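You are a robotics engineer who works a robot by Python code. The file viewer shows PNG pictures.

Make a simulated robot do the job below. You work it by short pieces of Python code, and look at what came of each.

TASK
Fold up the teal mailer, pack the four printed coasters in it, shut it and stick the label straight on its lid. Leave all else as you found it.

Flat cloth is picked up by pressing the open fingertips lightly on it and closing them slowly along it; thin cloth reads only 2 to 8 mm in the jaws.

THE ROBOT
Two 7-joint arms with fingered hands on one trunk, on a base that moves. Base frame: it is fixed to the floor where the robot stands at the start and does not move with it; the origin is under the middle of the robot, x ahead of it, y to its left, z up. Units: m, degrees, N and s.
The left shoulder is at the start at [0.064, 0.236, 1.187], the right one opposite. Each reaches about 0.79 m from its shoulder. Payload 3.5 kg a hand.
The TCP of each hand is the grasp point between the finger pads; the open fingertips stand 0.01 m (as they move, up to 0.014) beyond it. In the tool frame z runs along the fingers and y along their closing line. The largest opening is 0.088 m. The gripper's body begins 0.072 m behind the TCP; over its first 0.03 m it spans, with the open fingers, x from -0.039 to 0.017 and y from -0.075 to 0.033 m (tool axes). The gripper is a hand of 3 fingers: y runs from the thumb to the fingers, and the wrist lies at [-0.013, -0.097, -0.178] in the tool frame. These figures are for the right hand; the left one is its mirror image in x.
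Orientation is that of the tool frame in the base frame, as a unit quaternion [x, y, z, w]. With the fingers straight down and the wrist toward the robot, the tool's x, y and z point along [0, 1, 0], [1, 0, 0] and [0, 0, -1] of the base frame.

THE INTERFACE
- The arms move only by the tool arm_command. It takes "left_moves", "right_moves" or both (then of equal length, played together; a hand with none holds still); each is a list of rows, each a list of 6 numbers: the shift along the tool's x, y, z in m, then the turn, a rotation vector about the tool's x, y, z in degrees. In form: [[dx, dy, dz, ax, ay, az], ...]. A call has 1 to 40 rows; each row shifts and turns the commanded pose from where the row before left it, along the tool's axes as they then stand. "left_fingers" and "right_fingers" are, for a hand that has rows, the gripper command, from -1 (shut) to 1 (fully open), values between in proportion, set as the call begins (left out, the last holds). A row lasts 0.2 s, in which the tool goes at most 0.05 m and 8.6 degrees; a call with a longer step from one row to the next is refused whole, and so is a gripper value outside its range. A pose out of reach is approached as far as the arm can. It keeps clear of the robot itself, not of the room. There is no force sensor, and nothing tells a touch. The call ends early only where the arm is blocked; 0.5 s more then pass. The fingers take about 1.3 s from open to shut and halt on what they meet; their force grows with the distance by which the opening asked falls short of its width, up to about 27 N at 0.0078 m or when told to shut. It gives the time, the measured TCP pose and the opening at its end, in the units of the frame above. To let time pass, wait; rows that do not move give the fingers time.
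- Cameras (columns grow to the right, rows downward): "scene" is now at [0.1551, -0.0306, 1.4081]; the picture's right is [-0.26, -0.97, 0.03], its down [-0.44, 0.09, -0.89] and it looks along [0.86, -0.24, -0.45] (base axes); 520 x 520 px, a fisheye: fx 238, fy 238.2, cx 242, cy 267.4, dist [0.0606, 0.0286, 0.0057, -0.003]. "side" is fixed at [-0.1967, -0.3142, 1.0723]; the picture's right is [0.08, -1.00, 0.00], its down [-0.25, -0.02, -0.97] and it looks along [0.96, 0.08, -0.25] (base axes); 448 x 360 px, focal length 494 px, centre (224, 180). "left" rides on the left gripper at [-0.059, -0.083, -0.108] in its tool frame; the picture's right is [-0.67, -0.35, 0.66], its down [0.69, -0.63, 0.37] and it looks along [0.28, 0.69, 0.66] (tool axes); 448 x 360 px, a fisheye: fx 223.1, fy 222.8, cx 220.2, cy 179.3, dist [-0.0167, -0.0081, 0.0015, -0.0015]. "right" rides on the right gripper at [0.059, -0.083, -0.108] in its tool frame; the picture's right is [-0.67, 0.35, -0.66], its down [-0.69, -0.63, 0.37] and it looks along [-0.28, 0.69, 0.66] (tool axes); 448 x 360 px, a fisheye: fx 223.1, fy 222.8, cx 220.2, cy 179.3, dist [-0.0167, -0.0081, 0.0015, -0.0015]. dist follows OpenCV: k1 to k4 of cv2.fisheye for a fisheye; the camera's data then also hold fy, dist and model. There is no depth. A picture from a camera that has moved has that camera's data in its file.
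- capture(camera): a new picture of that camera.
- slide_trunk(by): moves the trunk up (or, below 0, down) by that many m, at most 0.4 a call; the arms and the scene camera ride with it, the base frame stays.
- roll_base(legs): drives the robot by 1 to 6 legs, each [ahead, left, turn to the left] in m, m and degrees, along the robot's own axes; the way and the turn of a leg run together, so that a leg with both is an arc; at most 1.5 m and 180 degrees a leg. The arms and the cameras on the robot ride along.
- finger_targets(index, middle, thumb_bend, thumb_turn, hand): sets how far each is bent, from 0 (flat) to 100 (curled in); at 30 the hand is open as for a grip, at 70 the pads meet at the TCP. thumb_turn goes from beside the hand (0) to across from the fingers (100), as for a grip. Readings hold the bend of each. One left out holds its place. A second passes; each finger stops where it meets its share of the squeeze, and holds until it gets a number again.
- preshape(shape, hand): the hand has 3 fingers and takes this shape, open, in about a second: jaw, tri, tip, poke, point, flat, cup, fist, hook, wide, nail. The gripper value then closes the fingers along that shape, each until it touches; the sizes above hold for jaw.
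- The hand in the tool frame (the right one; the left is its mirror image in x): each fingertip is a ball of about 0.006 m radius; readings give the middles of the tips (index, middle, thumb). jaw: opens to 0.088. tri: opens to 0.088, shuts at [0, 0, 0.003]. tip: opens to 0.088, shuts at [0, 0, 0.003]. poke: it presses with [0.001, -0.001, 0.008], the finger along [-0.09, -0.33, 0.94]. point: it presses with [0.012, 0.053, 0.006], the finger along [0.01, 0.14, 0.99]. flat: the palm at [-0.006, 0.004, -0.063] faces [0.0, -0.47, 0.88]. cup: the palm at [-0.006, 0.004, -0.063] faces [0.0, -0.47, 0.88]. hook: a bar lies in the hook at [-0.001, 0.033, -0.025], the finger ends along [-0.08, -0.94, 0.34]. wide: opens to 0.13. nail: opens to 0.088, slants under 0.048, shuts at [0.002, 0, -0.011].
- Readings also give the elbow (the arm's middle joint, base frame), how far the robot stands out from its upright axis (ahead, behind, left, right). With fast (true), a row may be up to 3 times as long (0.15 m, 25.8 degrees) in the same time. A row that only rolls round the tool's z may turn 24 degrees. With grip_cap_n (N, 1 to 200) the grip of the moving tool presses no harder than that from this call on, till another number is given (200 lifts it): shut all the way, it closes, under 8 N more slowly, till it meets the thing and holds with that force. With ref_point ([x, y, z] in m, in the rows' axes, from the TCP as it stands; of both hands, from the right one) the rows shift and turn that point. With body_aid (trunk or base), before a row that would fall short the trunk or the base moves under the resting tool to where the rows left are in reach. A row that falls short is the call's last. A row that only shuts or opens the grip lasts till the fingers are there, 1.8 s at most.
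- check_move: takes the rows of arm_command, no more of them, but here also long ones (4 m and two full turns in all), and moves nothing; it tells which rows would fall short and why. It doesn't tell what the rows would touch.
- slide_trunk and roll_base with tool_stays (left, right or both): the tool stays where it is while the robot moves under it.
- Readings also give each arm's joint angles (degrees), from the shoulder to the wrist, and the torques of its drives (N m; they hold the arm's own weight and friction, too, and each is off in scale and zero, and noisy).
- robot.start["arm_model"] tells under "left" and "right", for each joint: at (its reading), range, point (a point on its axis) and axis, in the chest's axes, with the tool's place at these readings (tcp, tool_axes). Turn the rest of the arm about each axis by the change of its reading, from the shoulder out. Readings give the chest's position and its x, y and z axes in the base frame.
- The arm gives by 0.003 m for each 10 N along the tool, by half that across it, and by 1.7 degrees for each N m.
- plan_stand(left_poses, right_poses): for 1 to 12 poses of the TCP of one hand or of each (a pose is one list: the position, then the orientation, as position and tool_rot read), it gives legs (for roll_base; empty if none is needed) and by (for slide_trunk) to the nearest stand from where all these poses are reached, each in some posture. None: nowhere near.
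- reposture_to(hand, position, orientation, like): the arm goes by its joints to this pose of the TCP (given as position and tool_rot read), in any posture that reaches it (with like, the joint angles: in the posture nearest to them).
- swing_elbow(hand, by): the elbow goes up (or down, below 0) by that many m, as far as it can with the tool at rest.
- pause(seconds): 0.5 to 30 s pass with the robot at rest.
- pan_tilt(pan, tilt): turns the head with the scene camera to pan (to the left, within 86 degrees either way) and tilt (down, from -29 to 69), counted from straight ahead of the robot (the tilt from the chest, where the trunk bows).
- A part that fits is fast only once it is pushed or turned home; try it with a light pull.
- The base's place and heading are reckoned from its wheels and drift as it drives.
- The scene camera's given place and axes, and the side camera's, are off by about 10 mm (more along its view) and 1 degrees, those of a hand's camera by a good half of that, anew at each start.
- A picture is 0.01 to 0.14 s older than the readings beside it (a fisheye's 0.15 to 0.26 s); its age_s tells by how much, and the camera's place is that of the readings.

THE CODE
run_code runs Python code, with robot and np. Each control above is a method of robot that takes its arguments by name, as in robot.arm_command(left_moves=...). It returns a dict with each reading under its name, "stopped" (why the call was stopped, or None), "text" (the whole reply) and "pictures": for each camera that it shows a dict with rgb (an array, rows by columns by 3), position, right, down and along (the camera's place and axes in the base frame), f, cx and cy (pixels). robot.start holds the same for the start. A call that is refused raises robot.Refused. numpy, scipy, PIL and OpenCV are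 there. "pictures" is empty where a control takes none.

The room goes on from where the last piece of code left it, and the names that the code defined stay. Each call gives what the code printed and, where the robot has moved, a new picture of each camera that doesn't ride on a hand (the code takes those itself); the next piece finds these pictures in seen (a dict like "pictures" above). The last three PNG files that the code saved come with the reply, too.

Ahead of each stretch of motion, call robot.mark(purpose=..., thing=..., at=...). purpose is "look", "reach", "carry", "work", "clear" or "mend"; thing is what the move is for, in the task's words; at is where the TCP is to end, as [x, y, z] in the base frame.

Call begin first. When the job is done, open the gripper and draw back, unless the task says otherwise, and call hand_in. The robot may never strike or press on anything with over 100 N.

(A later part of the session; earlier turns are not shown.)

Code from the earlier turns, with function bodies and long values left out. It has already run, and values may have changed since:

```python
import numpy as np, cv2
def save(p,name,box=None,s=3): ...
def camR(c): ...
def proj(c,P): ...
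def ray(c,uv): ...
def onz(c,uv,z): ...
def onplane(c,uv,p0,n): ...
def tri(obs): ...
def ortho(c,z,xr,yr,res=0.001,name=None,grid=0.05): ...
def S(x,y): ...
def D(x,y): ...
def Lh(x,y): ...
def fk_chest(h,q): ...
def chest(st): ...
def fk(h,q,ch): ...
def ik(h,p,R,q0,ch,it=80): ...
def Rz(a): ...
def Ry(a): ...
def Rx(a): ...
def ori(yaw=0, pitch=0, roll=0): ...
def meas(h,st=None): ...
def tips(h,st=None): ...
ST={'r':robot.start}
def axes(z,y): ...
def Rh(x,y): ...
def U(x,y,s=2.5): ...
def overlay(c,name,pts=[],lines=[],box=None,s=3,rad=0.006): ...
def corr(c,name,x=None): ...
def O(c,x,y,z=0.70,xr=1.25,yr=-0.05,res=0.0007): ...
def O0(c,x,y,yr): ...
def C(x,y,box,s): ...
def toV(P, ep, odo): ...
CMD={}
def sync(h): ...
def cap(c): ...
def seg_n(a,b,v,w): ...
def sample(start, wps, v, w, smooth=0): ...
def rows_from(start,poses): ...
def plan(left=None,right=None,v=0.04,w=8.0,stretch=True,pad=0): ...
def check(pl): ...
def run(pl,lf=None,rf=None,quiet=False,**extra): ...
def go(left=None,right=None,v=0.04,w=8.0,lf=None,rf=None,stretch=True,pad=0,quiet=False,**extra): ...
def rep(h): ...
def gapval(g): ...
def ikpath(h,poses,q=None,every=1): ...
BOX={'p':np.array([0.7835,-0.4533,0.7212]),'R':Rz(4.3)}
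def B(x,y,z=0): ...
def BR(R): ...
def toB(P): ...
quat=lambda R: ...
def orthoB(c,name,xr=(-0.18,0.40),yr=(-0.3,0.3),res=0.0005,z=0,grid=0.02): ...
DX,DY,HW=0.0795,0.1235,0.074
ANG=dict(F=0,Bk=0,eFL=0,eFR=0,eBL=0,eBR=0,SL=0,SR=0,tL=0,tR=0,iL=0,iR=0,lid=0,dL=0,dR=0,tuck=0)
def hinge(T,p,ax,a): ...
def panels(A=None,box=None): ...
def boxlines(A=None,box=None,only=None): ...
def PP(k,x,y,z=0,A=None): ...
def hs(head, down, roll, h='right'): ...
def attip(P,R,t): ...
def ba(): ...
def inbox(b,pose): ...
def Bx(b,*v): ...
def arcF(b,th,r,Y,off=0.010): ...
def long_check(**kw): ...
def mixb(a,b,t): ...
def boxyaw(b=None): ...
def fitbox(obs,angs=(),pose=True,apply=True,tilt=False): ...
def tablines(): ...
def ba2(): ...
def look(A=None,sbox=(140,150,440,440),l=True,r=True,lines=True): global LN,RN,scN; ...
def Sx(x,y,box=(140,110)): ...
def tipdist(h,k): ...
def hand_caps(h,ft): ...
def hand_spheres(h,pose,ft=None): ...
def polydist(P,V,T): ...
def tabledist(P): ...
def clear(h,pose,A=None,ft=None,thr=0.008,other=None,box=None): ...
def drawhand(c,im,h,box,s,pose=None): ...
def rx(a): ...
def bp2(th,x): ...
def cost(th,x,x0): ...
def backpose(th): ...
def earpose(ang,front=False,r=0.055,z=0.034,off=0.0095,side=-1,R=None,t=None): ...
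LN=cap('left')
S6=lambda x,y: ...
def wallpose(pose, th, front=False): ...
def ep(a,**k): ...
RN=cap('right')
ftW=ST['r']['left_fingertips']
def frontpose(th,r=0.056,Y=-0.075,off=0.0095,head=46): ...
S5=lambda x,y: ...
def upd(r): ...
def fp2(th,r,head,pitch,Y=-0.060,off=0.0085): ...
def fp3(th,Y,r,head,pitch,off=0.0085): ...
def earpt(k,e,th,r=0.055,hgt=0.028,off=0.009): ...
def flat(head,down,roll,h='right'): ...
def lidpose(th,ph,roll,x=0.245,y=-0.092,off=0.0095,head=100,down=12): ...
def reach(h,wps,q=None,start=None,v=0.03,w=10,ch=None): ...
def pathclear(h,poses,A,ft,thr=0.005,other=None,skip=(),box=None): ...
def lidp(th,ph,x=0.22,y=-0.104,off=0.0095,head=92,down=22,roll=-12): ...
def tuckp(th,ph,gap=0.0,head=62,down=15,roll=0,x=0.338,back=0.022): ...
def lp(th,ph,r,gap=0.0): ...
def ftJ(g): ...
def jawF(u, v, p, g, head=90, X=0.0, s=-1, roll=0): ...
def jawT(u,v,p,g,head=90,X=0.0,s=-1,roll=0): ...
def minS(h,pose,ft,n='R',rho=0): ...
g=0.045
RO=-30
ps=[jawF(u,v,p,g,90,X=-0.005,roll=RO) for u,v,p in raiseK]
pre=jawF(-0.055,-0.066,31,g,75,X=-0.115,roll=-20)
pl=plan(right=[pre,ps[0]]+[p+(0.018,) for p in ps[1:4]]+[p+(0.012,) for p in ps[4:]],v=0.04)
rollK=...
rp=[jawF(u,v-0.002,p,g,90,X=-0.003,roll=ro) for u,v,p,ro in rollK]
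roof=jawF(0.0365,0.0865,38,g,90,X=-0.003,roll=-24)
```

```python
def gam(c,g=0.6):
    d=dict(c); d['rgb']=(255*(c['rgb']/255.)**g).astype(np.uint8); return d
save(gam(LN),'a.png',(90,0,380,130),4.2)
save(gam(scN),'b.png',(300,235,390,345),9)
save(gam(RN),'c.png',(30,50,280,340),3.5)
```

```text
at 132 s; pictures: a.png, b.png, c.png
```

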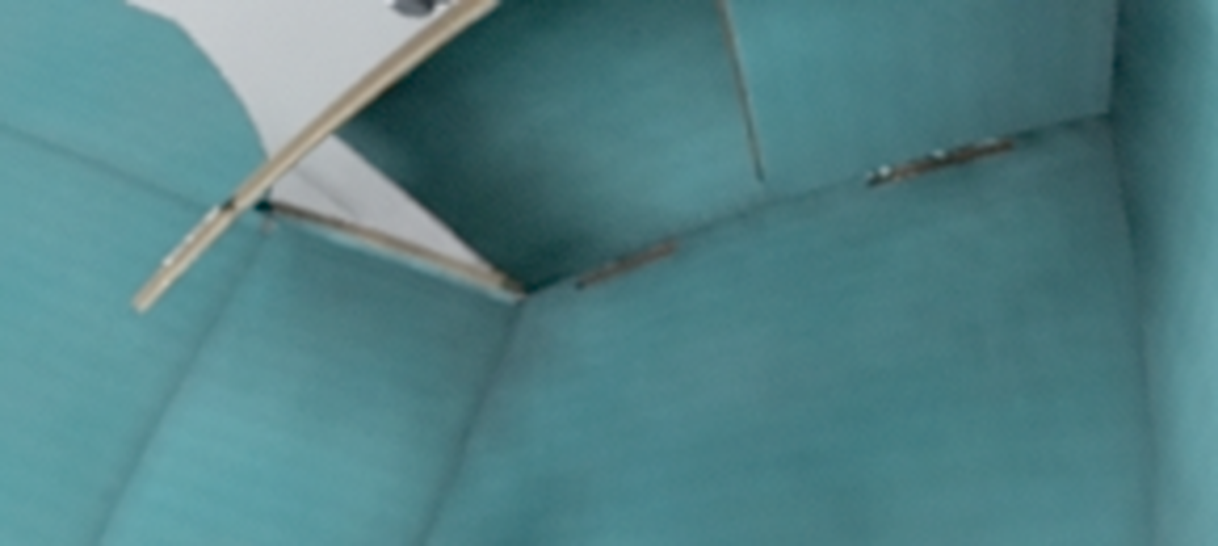

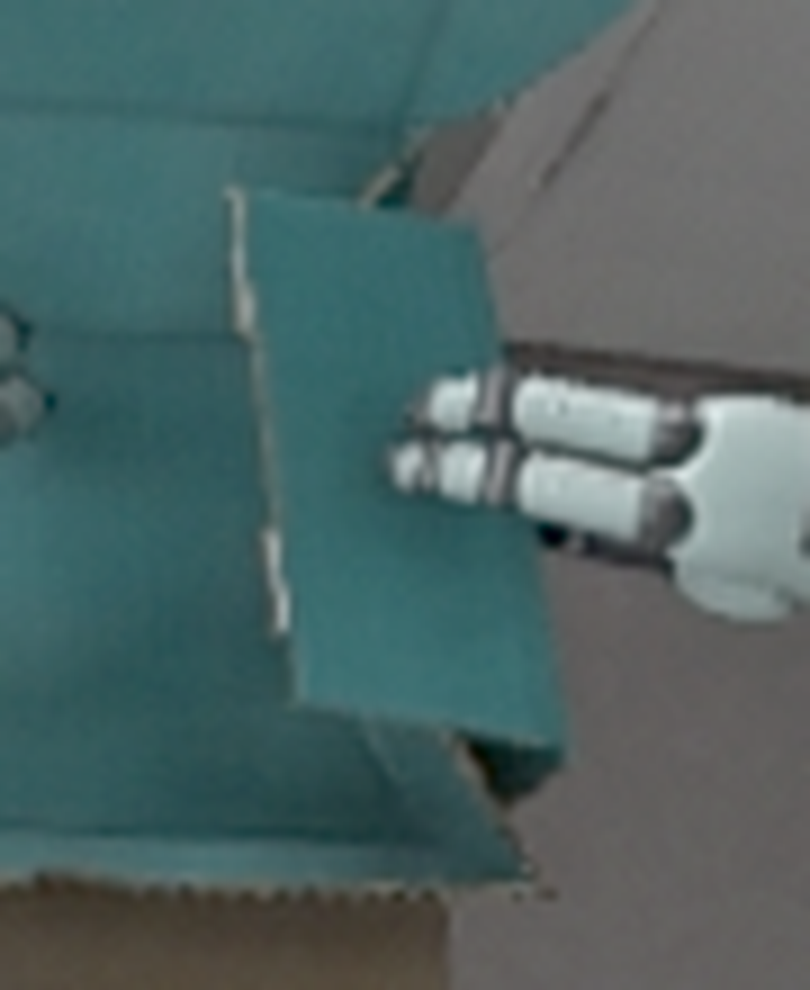

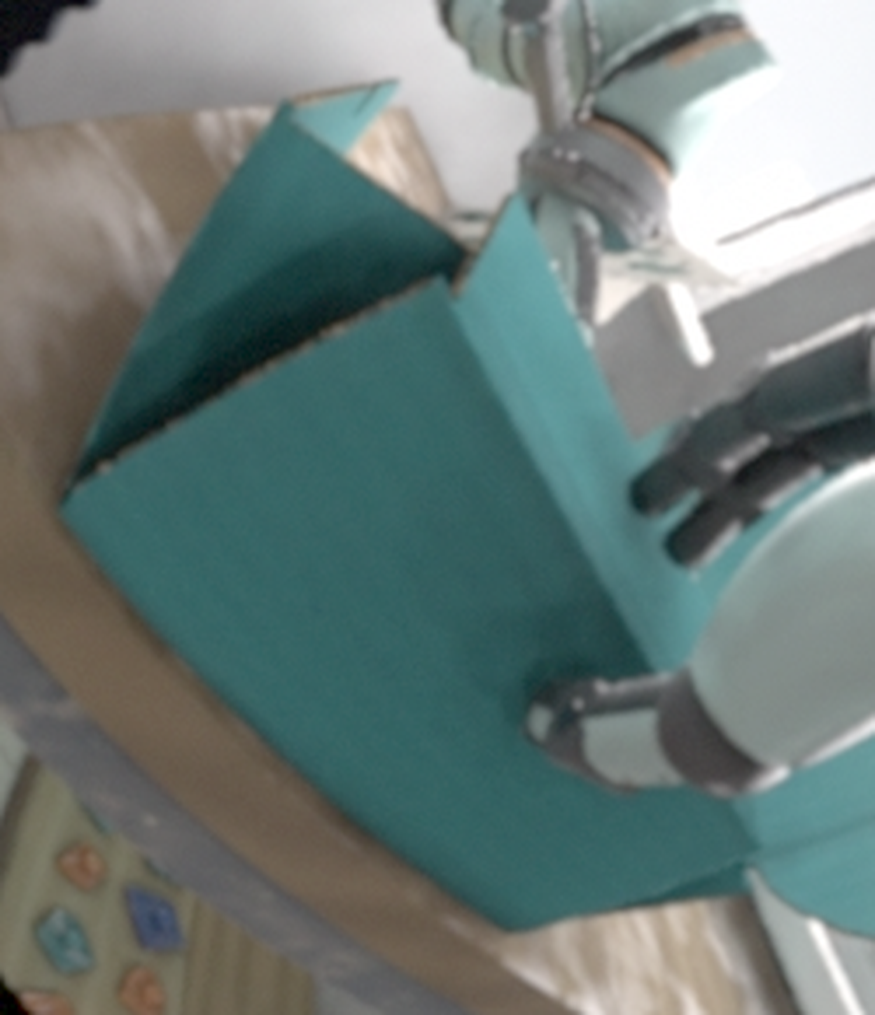

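```python
La=lambda x,y: C(x,y,(90,0,380,130),4.2); Sb=lambda x,y: C(x,y,(300,235,390,345),9); Rc=lambda x,y: C(x,y,(30,50,280,340),3.5)
ANG.update(eFR=120,eBR=130)
fitbox([(LN,'eRnb',La(762,180)),(LN,'hR',La(262,208)),(LN,'iRf',La(138,305)),(LN,('eBR',0.148,-0.173),La(280,212)),(scN,'iRf',Sb(232,190)),(scN,'iRn',Sb(298,700)),(scN,'FR',Sb(545,890)),(RN,'FR',Rc(288,105)),(RN,('SR',-DX,-0.196),Rc(443,278)),(RN,'iRn',Rc(518,195)),(RN,'hR',Rc(755,860)),(scN,'dR1',C(650,165,(220,170),4)),(scN,'dL1',C(60,108,(220,170),4))],angs=('F','eFR','Bk','eBR','lid','SR','tR','iR'),pose=False)
overlay(LN,'b.png',[],boxlines(),box=(90,0,380,130),s=4.2)
```

```text
pose [ 0.6161 -0.5496 -0.3568] {'F': np.float64(65.3), 'eFR': np.float64(118.4), 'Bk': np.float64(74.9), 'eBR': np.float64(137.0), 'lid': np.float64(-4.8), 'SR': np.float64(90.3), 'tR': np.float64(38.0), 'iR': np.float64(41.9)} res [-0.6  0.4  7.5 -7.7 -0.4 -0.6 -0.7 -0.3  0.5 -0.2 -0.4  0.4  0.6 -0.8  0.1 -0.7 -6.6 -0.  -2.6 -1.7  1.9  1.8  2.9 -0.9 -1.4 -0.5]
at 132 s; pictures: b.png
```

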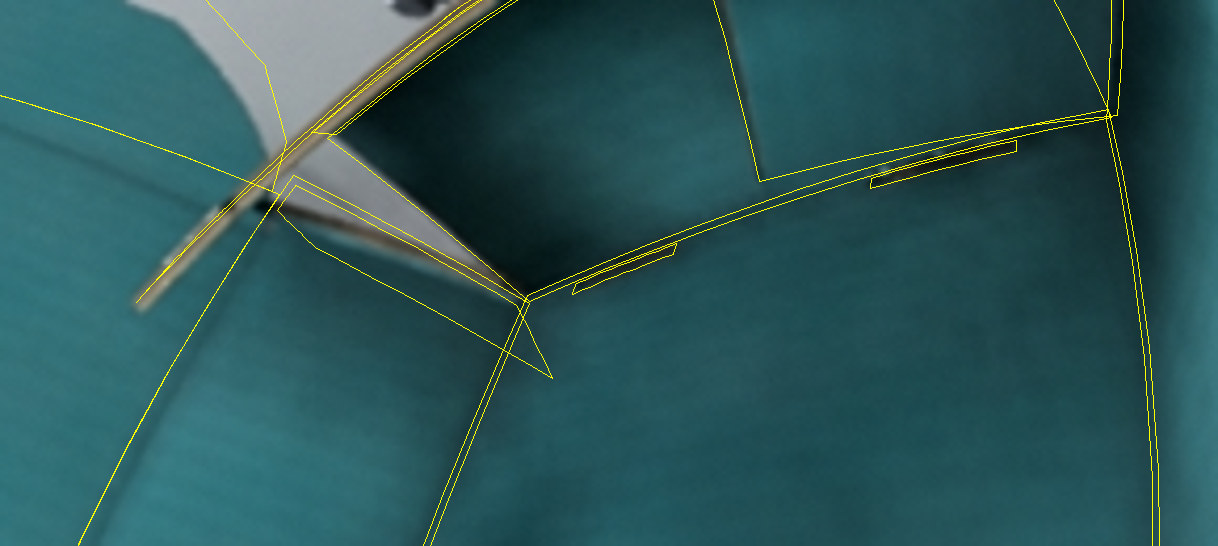

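```python
ANG.update(Bk=65,lid=12,eBR=125)
fitbox([(LN,'hR',La(258,205)),(LN,'eRfb',La(522,290)),(LN,('Bk',0.1528,-0.04),La(105,540)),(scN,('Bk',0.1528,-0.1125),Sb(408,128)),(scN,'dR1',C(650,165,(220,170),4)),(scN,'dL1',C(60,108,(220,170),4))][:2]+[(scN,('Bk',0.1528,-0.1125),Sb(408,128)),(scN,'dR1',C(650,165,(220,170),4)),(scN,'dL1',C(60,108,(220,170),4))],angs=('Bk','eBR','lid'),pose=False)
ftWl=ST['r']['left_fingertips']; print(ftWl)
tF=np.array([0.002,0.0657,-0.008]); tTh=np.array([0,-0.066,-0.0088])
def ltop(th,ph,gap=0.0,yaw=-35,pitch=25,x=0.355,y=0.03):
    return attip(PP('tuck',x,y,-0.0095-gap,{'Bk':th,'lid':ph}),BR(ori(yaw,pitch)),tF)
for th,ph,pt in ((ANG['Bk'],ANG['lid'],20),(75,18,15),(88,24,5)):
    p=ltop(th,ph,pitch=pt); print(th,ph,toB(p[0]+p[1]@tF).round(3),clear('left',p,{'Bk':th,'lid':ph},ftWl,0.012,other=(meas('right'),None)))
def lfront(th,gap=0.0,yaw=-25,pitch=0,x=-0.140,y=0.06):
    return attip(PP('F',x,y,-0.009-gap,{'F':th}),BR(ori(yaw,pitch)),tTh)
for th in (65,77,88):
    p=lfront(th); print(th,toB(p[0]+p[1]@tTh).round(3),toB(p[0]+p[1]@tF).round(3),clear('left',p,{'F':th},ftWl,0.012,other=(meas('right'),None)))
print(reach('left',[lfront(65),lfront(88),ltop(63,15,pitch=20),ltop(88,24,pitch=5)])[:2])
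```

```text
pose [ 0.6161 -0.5496 -0.3568] {'Bk': np.float64(60.3), 'eBR': np.float64(126.0), 'lid': np.float64(16.7)} res [ 5.5  2.9  0.3  0.1 -0.9  0.6  2.1 -0.7 -1.3 -0.2]
[[-0.0055, 0.0656, -0.0072], [0.0095, 0.0657, -0.0074], [0.0, -0.0668, -0.009]]
60.264050824257716 16.742449509592515 [0.169 0.03  0.258] {'tuck:f': -7}
75 18 [0.096 0.03  0.272] {'tuck:f': -6}
88 24 [0.014 0.03  0.263] {'tuck:f': -4}
65 [-0.112  0.06   0.05 ] [0.008 0.006 0.049] {'F:th': -5}
77 [-0.101  0.06   0.056] [0.02  0.006 0.055] {'F:th': -2}
88 [-0.089  0.06   0.059] [0.031 0.006 0.058] {'F:th': 0}
(np.float64(7.79536115860832e-05), np.float64(18.313451862967852))
at 132 s; pictures: none, as the robot has not moved
```

```python
c0=CMD['left']; Rf=BR(ori(-25,0))
wl=[(c0[0]+[0,0,0.025],c0[1],0.025),attip(B(-0.068,0.078,0.086),BR(ori(-33,0)),tTh),attip(B(-0.124,0.062,0.086),Rf,tTh),attip(B(-0.127,0.06,0.054),Rf,tTh)+(0.025,)]
wl2=[lfront(77,0.002)+(0.014,),lfront(87.5)+(0.008,)]
pl=plan(left=wl,v=0.035); print(pathclear('left',pl['left'][1:],None,ftWl,0.008,other=(meas('right'),None)))
robot.mark(purpose='mend',thing='front wall of the teal mailer',at=[float(x) for x in wl2[-1][0]])
go(left=wl+wl2,v=0.035)
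ANG.update(F=87,eFR=90)
look(sbox=(220,170,440,380))
```

```text
{}
left t=134.5 p [ 0.5842 -0.5175  0.776 ] err mm [-2.1 -0.2  3.8] rot [ 0.2  0.9 -0.1] gap 0.1214 bend [18.0, 19.0, 0.0, 100.0] q [58, 12, -61, 109, 54, -114, 96]
at 134 s; pictures: scene, side, a.png, b.png, c.png
```

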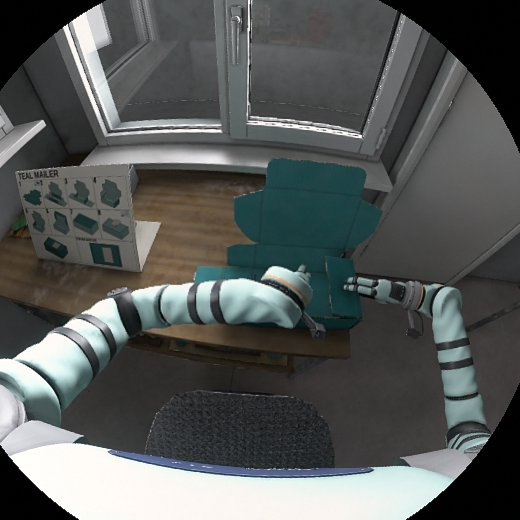

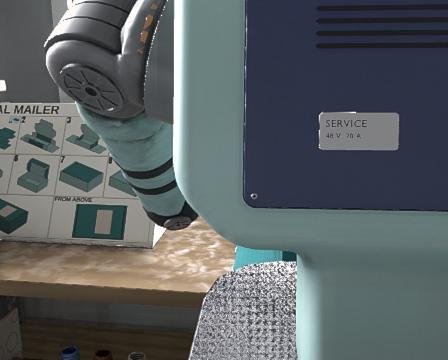

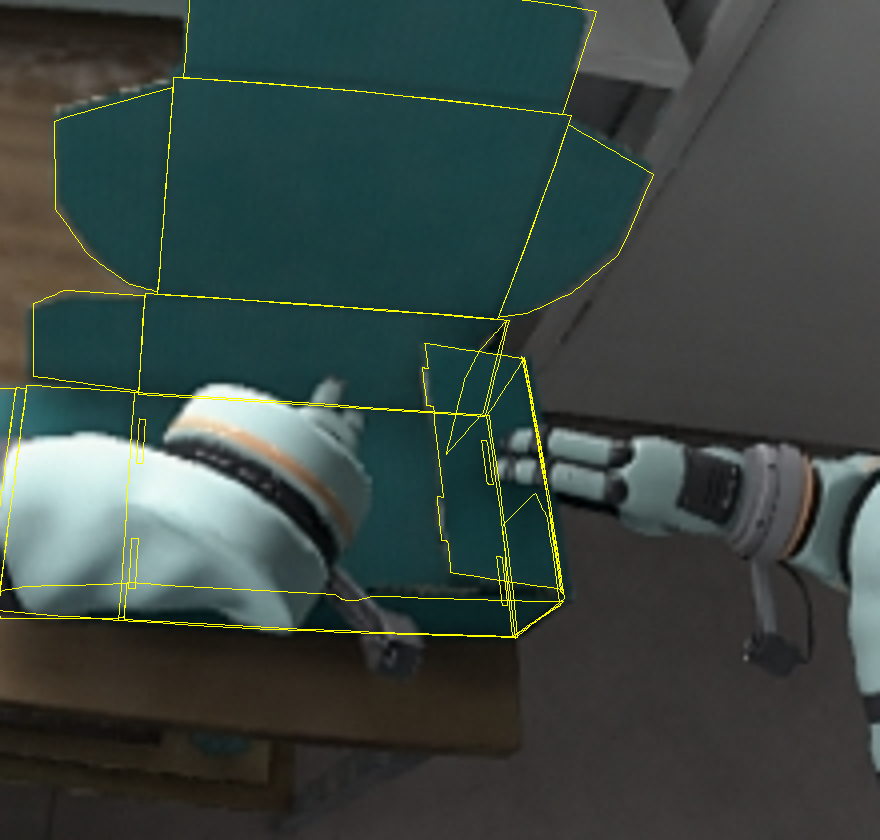

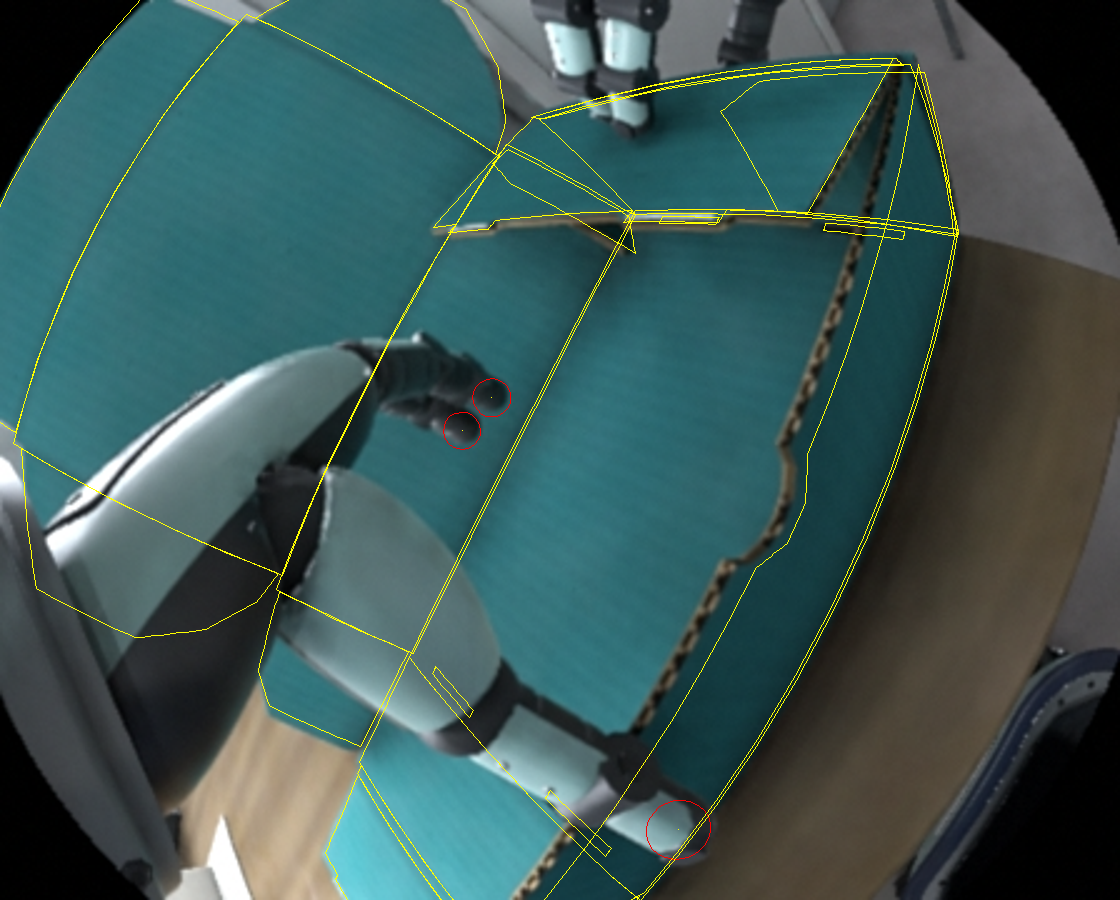

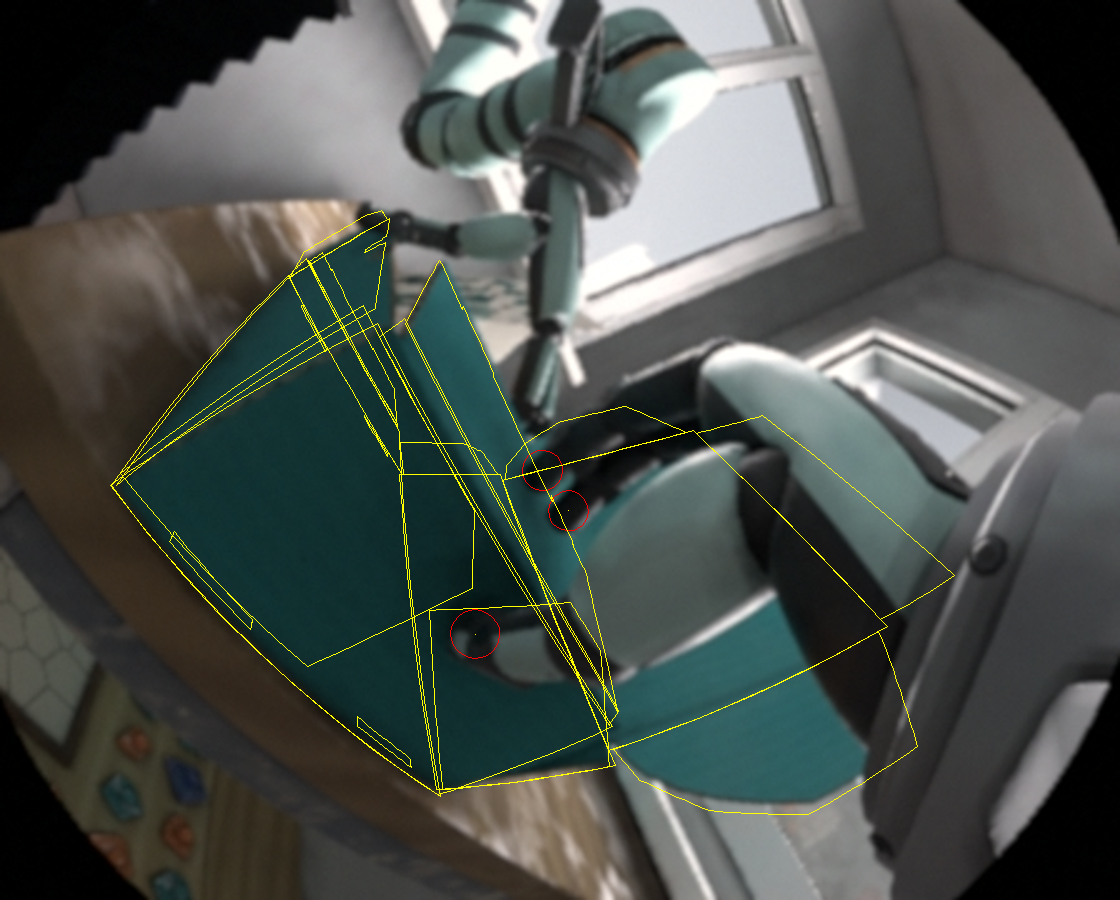

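```python
c0=CMD['left']
def ltop(th,ph,gap=0.0,yaw=-30,pitch=8,x=0.360,y=0.03):
    return attip(PP('tuck',x,y,-0.0125-gap,{'Bk':th,'lid':ph}),BR(ori(yaw,pitch)),tF)
la=[(60,17,12),(70,18,8),(80,20,3),(89,24,-3)]
lps=[ltop(th,ph,pitch=pt) for th,ph,pt in la]
for (th,ph,pt),p in zip(la,lps): print(th,ph,toB(p[0]+p[1]@tF).round(3),clear('left',p,{'Bk':th,'lid':ph},ftWl,0.012,other=(meas('right'),None)))
ps0=ltop(60,17,0.014,pitch=12)
wl=[(c0[0]+BOX['R']@[-0.007,0,0.001],c0[1],0.004),(c0[0]+BOX['R']@[-0.016,0,0.03],c0[1],0.03),attip(B(0.07,0.02,0.26),BR(ori(-28,8)),tF),attip(B(0.13,0.027,0.305),ps0[1],tF),(ps0[0]+[0,0,0.04],ps0[1]),ps0+(0.025,)]
pl=plan(left=wl,v=0.045); print(len(pl['left']),pathclear('left',pl['left'][3:],{'F':82},ftWl,0.012,other=(meas('right'),None)))
print(reach('left',wl+lps)[:2])
pl=plan(left=wl+[p+(0.02,) for p in lps],v=0.045); check(pl);
```

```text
60 17 [0.174 0.03  0.262] {'tuck:f': -7}
70 18 [0.123 0.03  0.274] {'tuck:f': -5}
80 20 [0.067 0.03  0.277] {'tuck:f': -2}
89 24 [0.01  0.03  0.267] {'tuck:f': 0}
12 {'tuck:f': (-2, 8)}
(np.float64(0.00010042801101344402), np.float64(24.179372382380464))
every row is in reach
left fingertips at the last pose, as now bent (base frame): [[0.622, -0.525, 0.988], [0.63, -0.513, 0.987], [0.511, -0.454, 0.996]]
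at 134 s; pictures: scene, side
```

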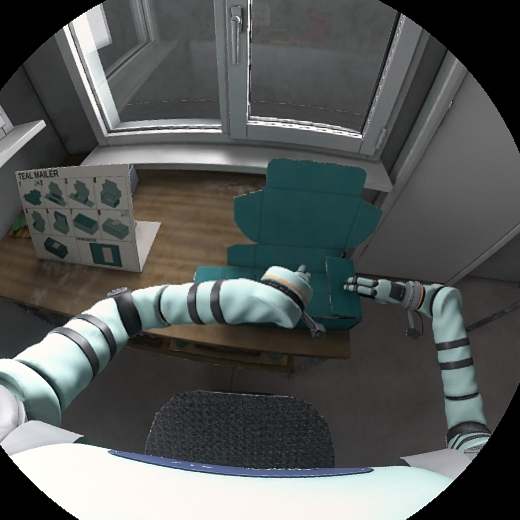

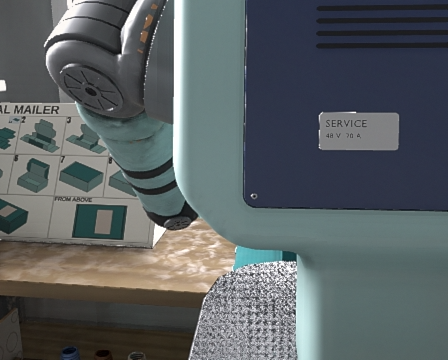

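```python
ps0=ltop(60,17,0.024,pitch=12)
wl=[(c0[0]+BOX['R']@[-0.007,0,0.001],c0[1],0.004),(c0[0]+BOX['R']@[-0.016,0,0.03],c0[1],0.03),attip(B(0.07,0.02,0.265),BR(ori(-28,8)),tF),attip(B(0.13,0.027,0.31),ps0[1],tF),(ps0[0]+[0,0,0.046],ps0[1]),ps0+(0.028,)]
pl=plan(left=wl,v=0.045); print(len(pl['left']),pathclear('left',pl['left'][3:],{'F':82},ftWl,0.012,other=(meas('right'),None)))
robot.mark(purpose='mend',thing='back wall of the teal mailer',at=[float(x) for x in lps[-1][0]])
go(left=wl+[p+(0.022,) for p in lps],v=0.045)
ANG.update(F=82,Bk=88,lid=24,eBR=90)
look(sbox=(220,170,440,380))
```

```text
12 {'tuck:f': (4, 8), 'tuck:palm': (11, 8)}
left t=139.9 p [ 0.5689 -0.4883  0.9824] err mm [ 0.5 -0.3 -2.3] rot [-0.1  0.2  0. ] gap 0.1207 bend [18.0, 19.0, 0.0, 100.0] q [89, 22, -47, 121, 109, -139, 122]
at 140 s; pictures: scene, side, a.png, b.png, c.png
```

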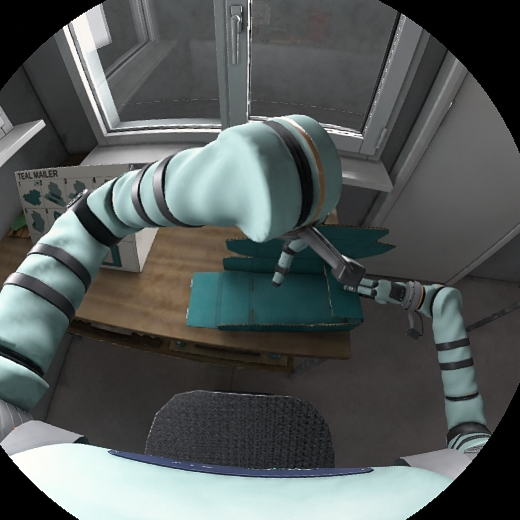

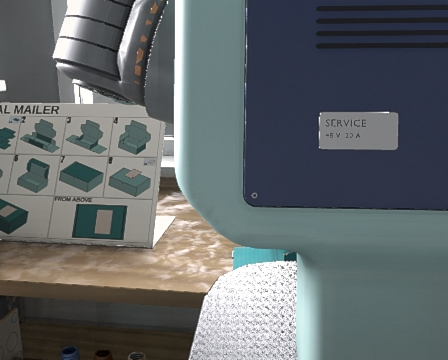

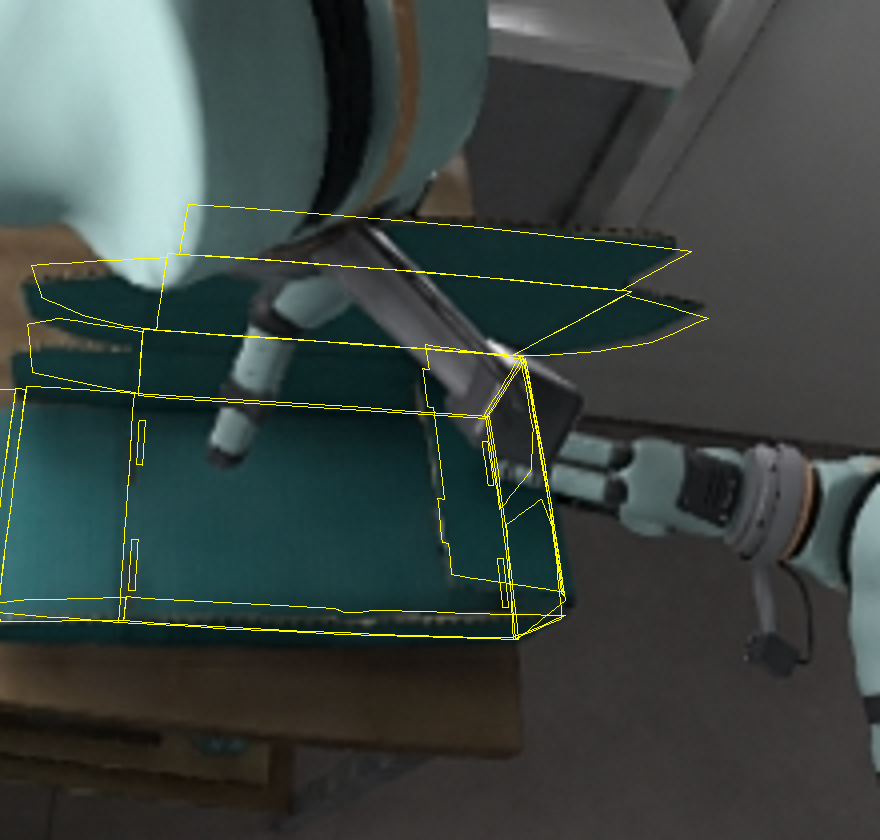

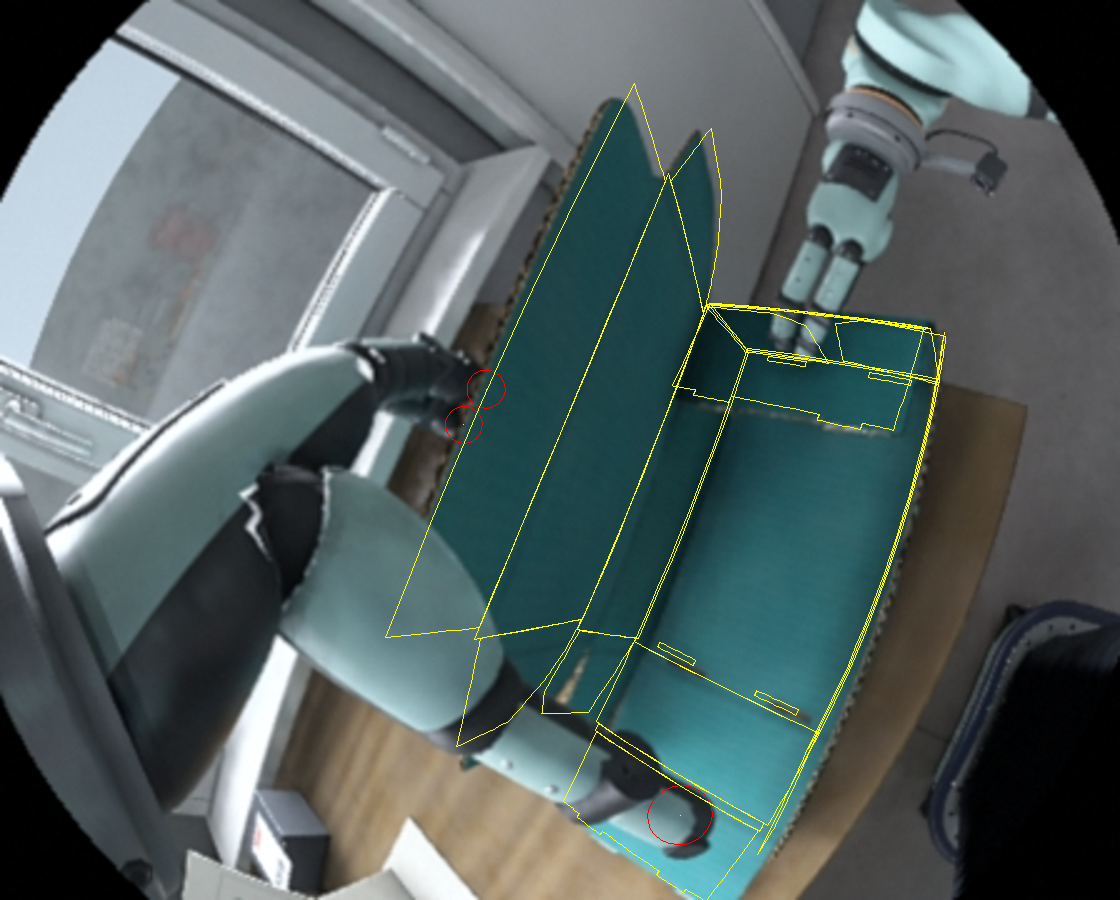

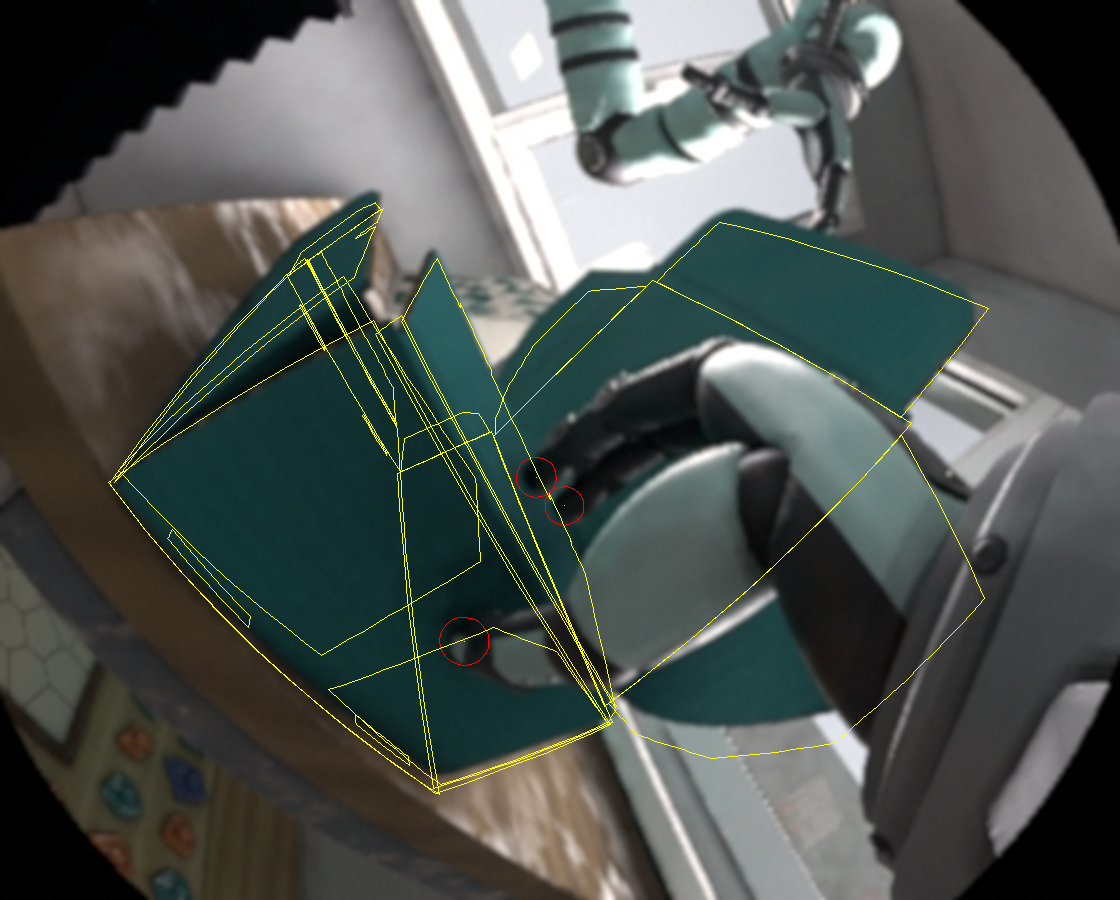

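```python
save(gam(LN),'a.png',(225,105,395,325),5)
save(gam(scN),'b.png',(175,215,405,345),5)
save(gam(RN),'c.png',(30,50,280,340),3.5)
```

```text
at 140 s; pictures: a.png, b.png, c.png
```

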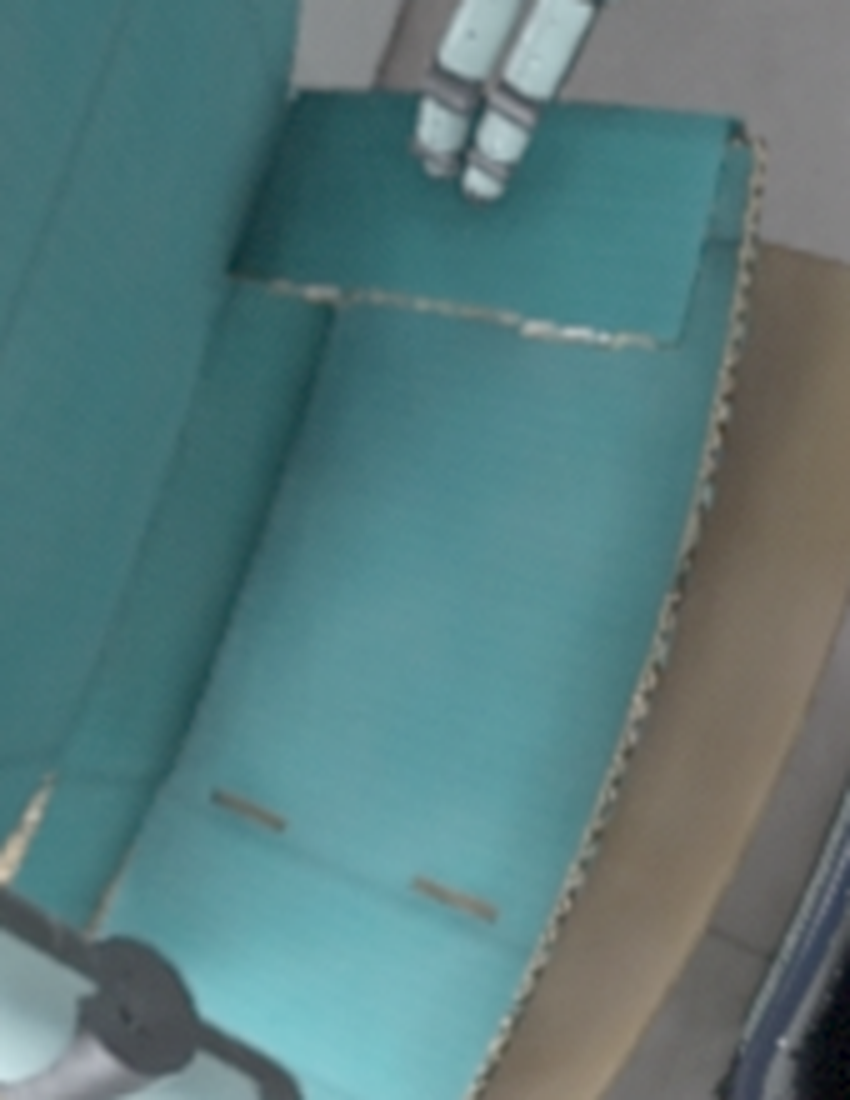

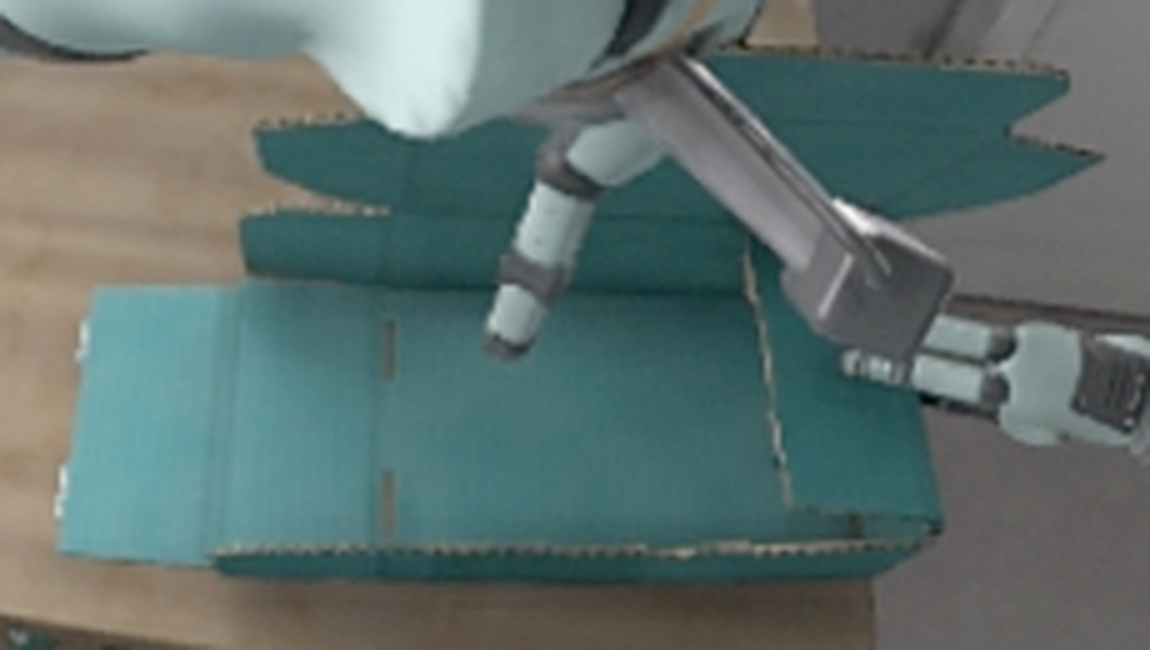

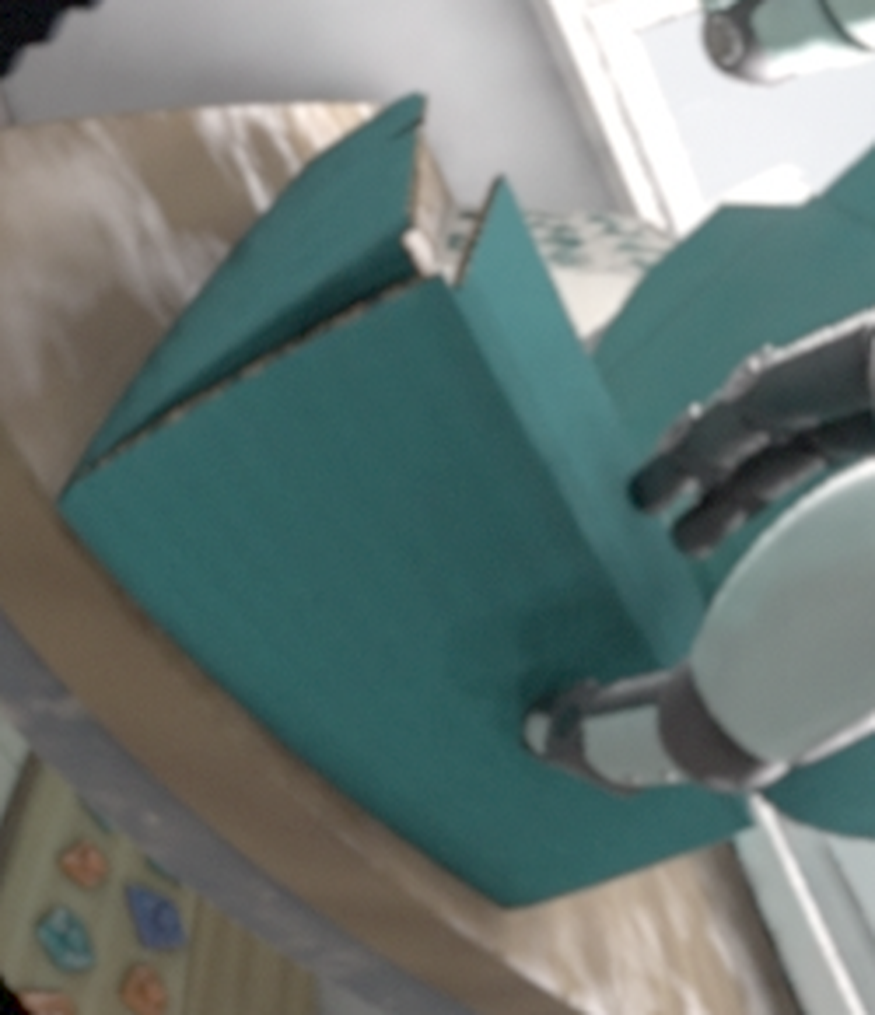

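```python
La=lambda x,y: C(x,y,(225,105,395,325),5); Sb=lambda x,y: C(x,y,(175,215,405,345),5)
obs=[(LN,'sLf',La(248,810)),(LN,'sLn',La(455,898)),(LN,'iRf',La(230,272)),(LN,'iRn',La(678,342)),(LN,'FR',La(758,140)),
(scN,'sLf',Sb(388,350)),(scN,'sLn',Sb(388,502)),(scN,'iLf',Sb(97,288)),(scN,'iLn',Sb(60,550)),(scN,'iRn',Sb(790,507)),(scN,'hL',Sb(388,211)),(scN,'dR1',Sb(1103,156)),(scN,'dL1',Sb(255,130)),
(RN,('SR',-DX,-0.1245),Rc(60,500)),(RN,('SR',DX,-0.1245),Rc(508,908)),(RN,'iRn',Rc(500,177)),(RN,'FR',Rc(408,235))]
fitbox(obs,angs=('F','Bk','lid','SR','iR'))
overlay(LN,'a.png',[],boxlines(),box=(225,105,395,325),s=5)
print(toB(tips('right')))
```

```text
pose [ 0.6104 -0.5452  2.6213] {'F': np.float64(84.3), 'Bk': np.float64(89.4), 'lid': np.float64(21.6), 'SR': np.float64(89.8), 'iR': np.float64(43.3)} res [-0.4  0.3 -0.1  0.3 -1.7 -0.2 -1.2 -0.5 -1.2 -0.5 -0.1 -0.6 -0.4  0.3 -0.2  0.3 -0.1  0.4 -0.2 -1.2 -0.6 -0.3  1.1  0.3 -2.6 -0.5 -1.8  0.1 -1.
  0.4 -0.7 -0.1 -0.9  0.1]
[[-0.0069 -0.0901  0.0862]
 [ 0.0052 -0.0935  0.0902]
 [-0.0056 -0.1358  0.0529]]
at 140 s; pictures: a.png
```

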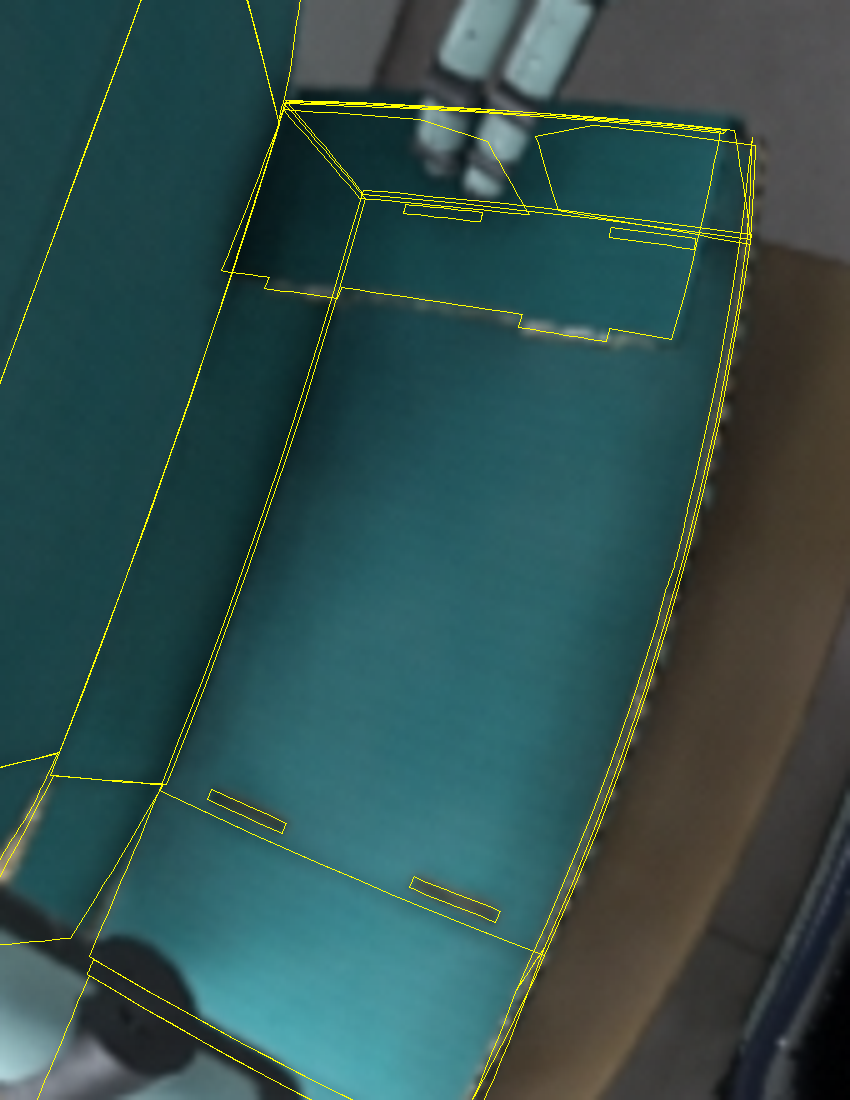

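```python
rollK2=[(0.040,0.080,32,-24),(0.0448,0.064,20,-20),(0.0468,0.046,11,-15),(0.0472,0.036,6,-12)]
rp=[jawF(u,v-0.003,p,g,90,X=0.0,roll=ro) for u,v,p,ro in rollK2]
print(reach('right',rp)[:2], clear('right',rp[-1],{'tR':72,'iR':72},ftJ(g),0.01))
robot.mark(purpose='work',thing='right inner wall of the teal mailer',at=[float(x) for x in rp[-1][0]])
c0=CMD['left']
go(right=rp,left=[(c0[0]+[0.008,0,0.002],c0[1])],v=0.010,w=4.5)
ANG.update(tR=72,iR=72)
look(sbox=(220,170,440,380),l=False); LN=cap('left'); save(gam(LN),'b.png',(255,85,395,215),7)
print(toB(tips('right')),ST['r']['right_fingertips'])
```

```text
(np.float64(6.483407668039535e-05), np.float64(33.32519229355245)) {'eFR:th': 7, 'eBR:th': 8, 'SR:th': 2, 'iR:f': 0}
left t=142.0 p [ 0.5761 -0.4872  0.9851] err mm [-0.3  0.8 -1.6] rot [-0.1  0.2  0. ] gap 0.1206 bend [18.0, 19.0, 0.0, 100.0] q [89, 22, -46, 119, 109, -139, 120]
right t=142.0 p [ 0.6125 -0.6494  0.7561] err mm [-0.1  0.7  1.4] rot [-0.1 -0.3 -0.2] gap 0.0453 bend [49.0, 50.0, 52.0, 100.0] q [21, 55, -14, 112, 111, -81, -45]
[[-0.0065 -0.075   0.0332]
 [ 0.0067 -0.0758  0.0353]
 [-0.0022 -0.1326  0.0288]] [[0.0046, 0.029, 0.0028], [-0.0088, 0.0284, 0.0035], [-0.0001, -0.0287, 0.0023]]
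at 142 s; pictures: scene, side, a.png, c.png, b.png
```

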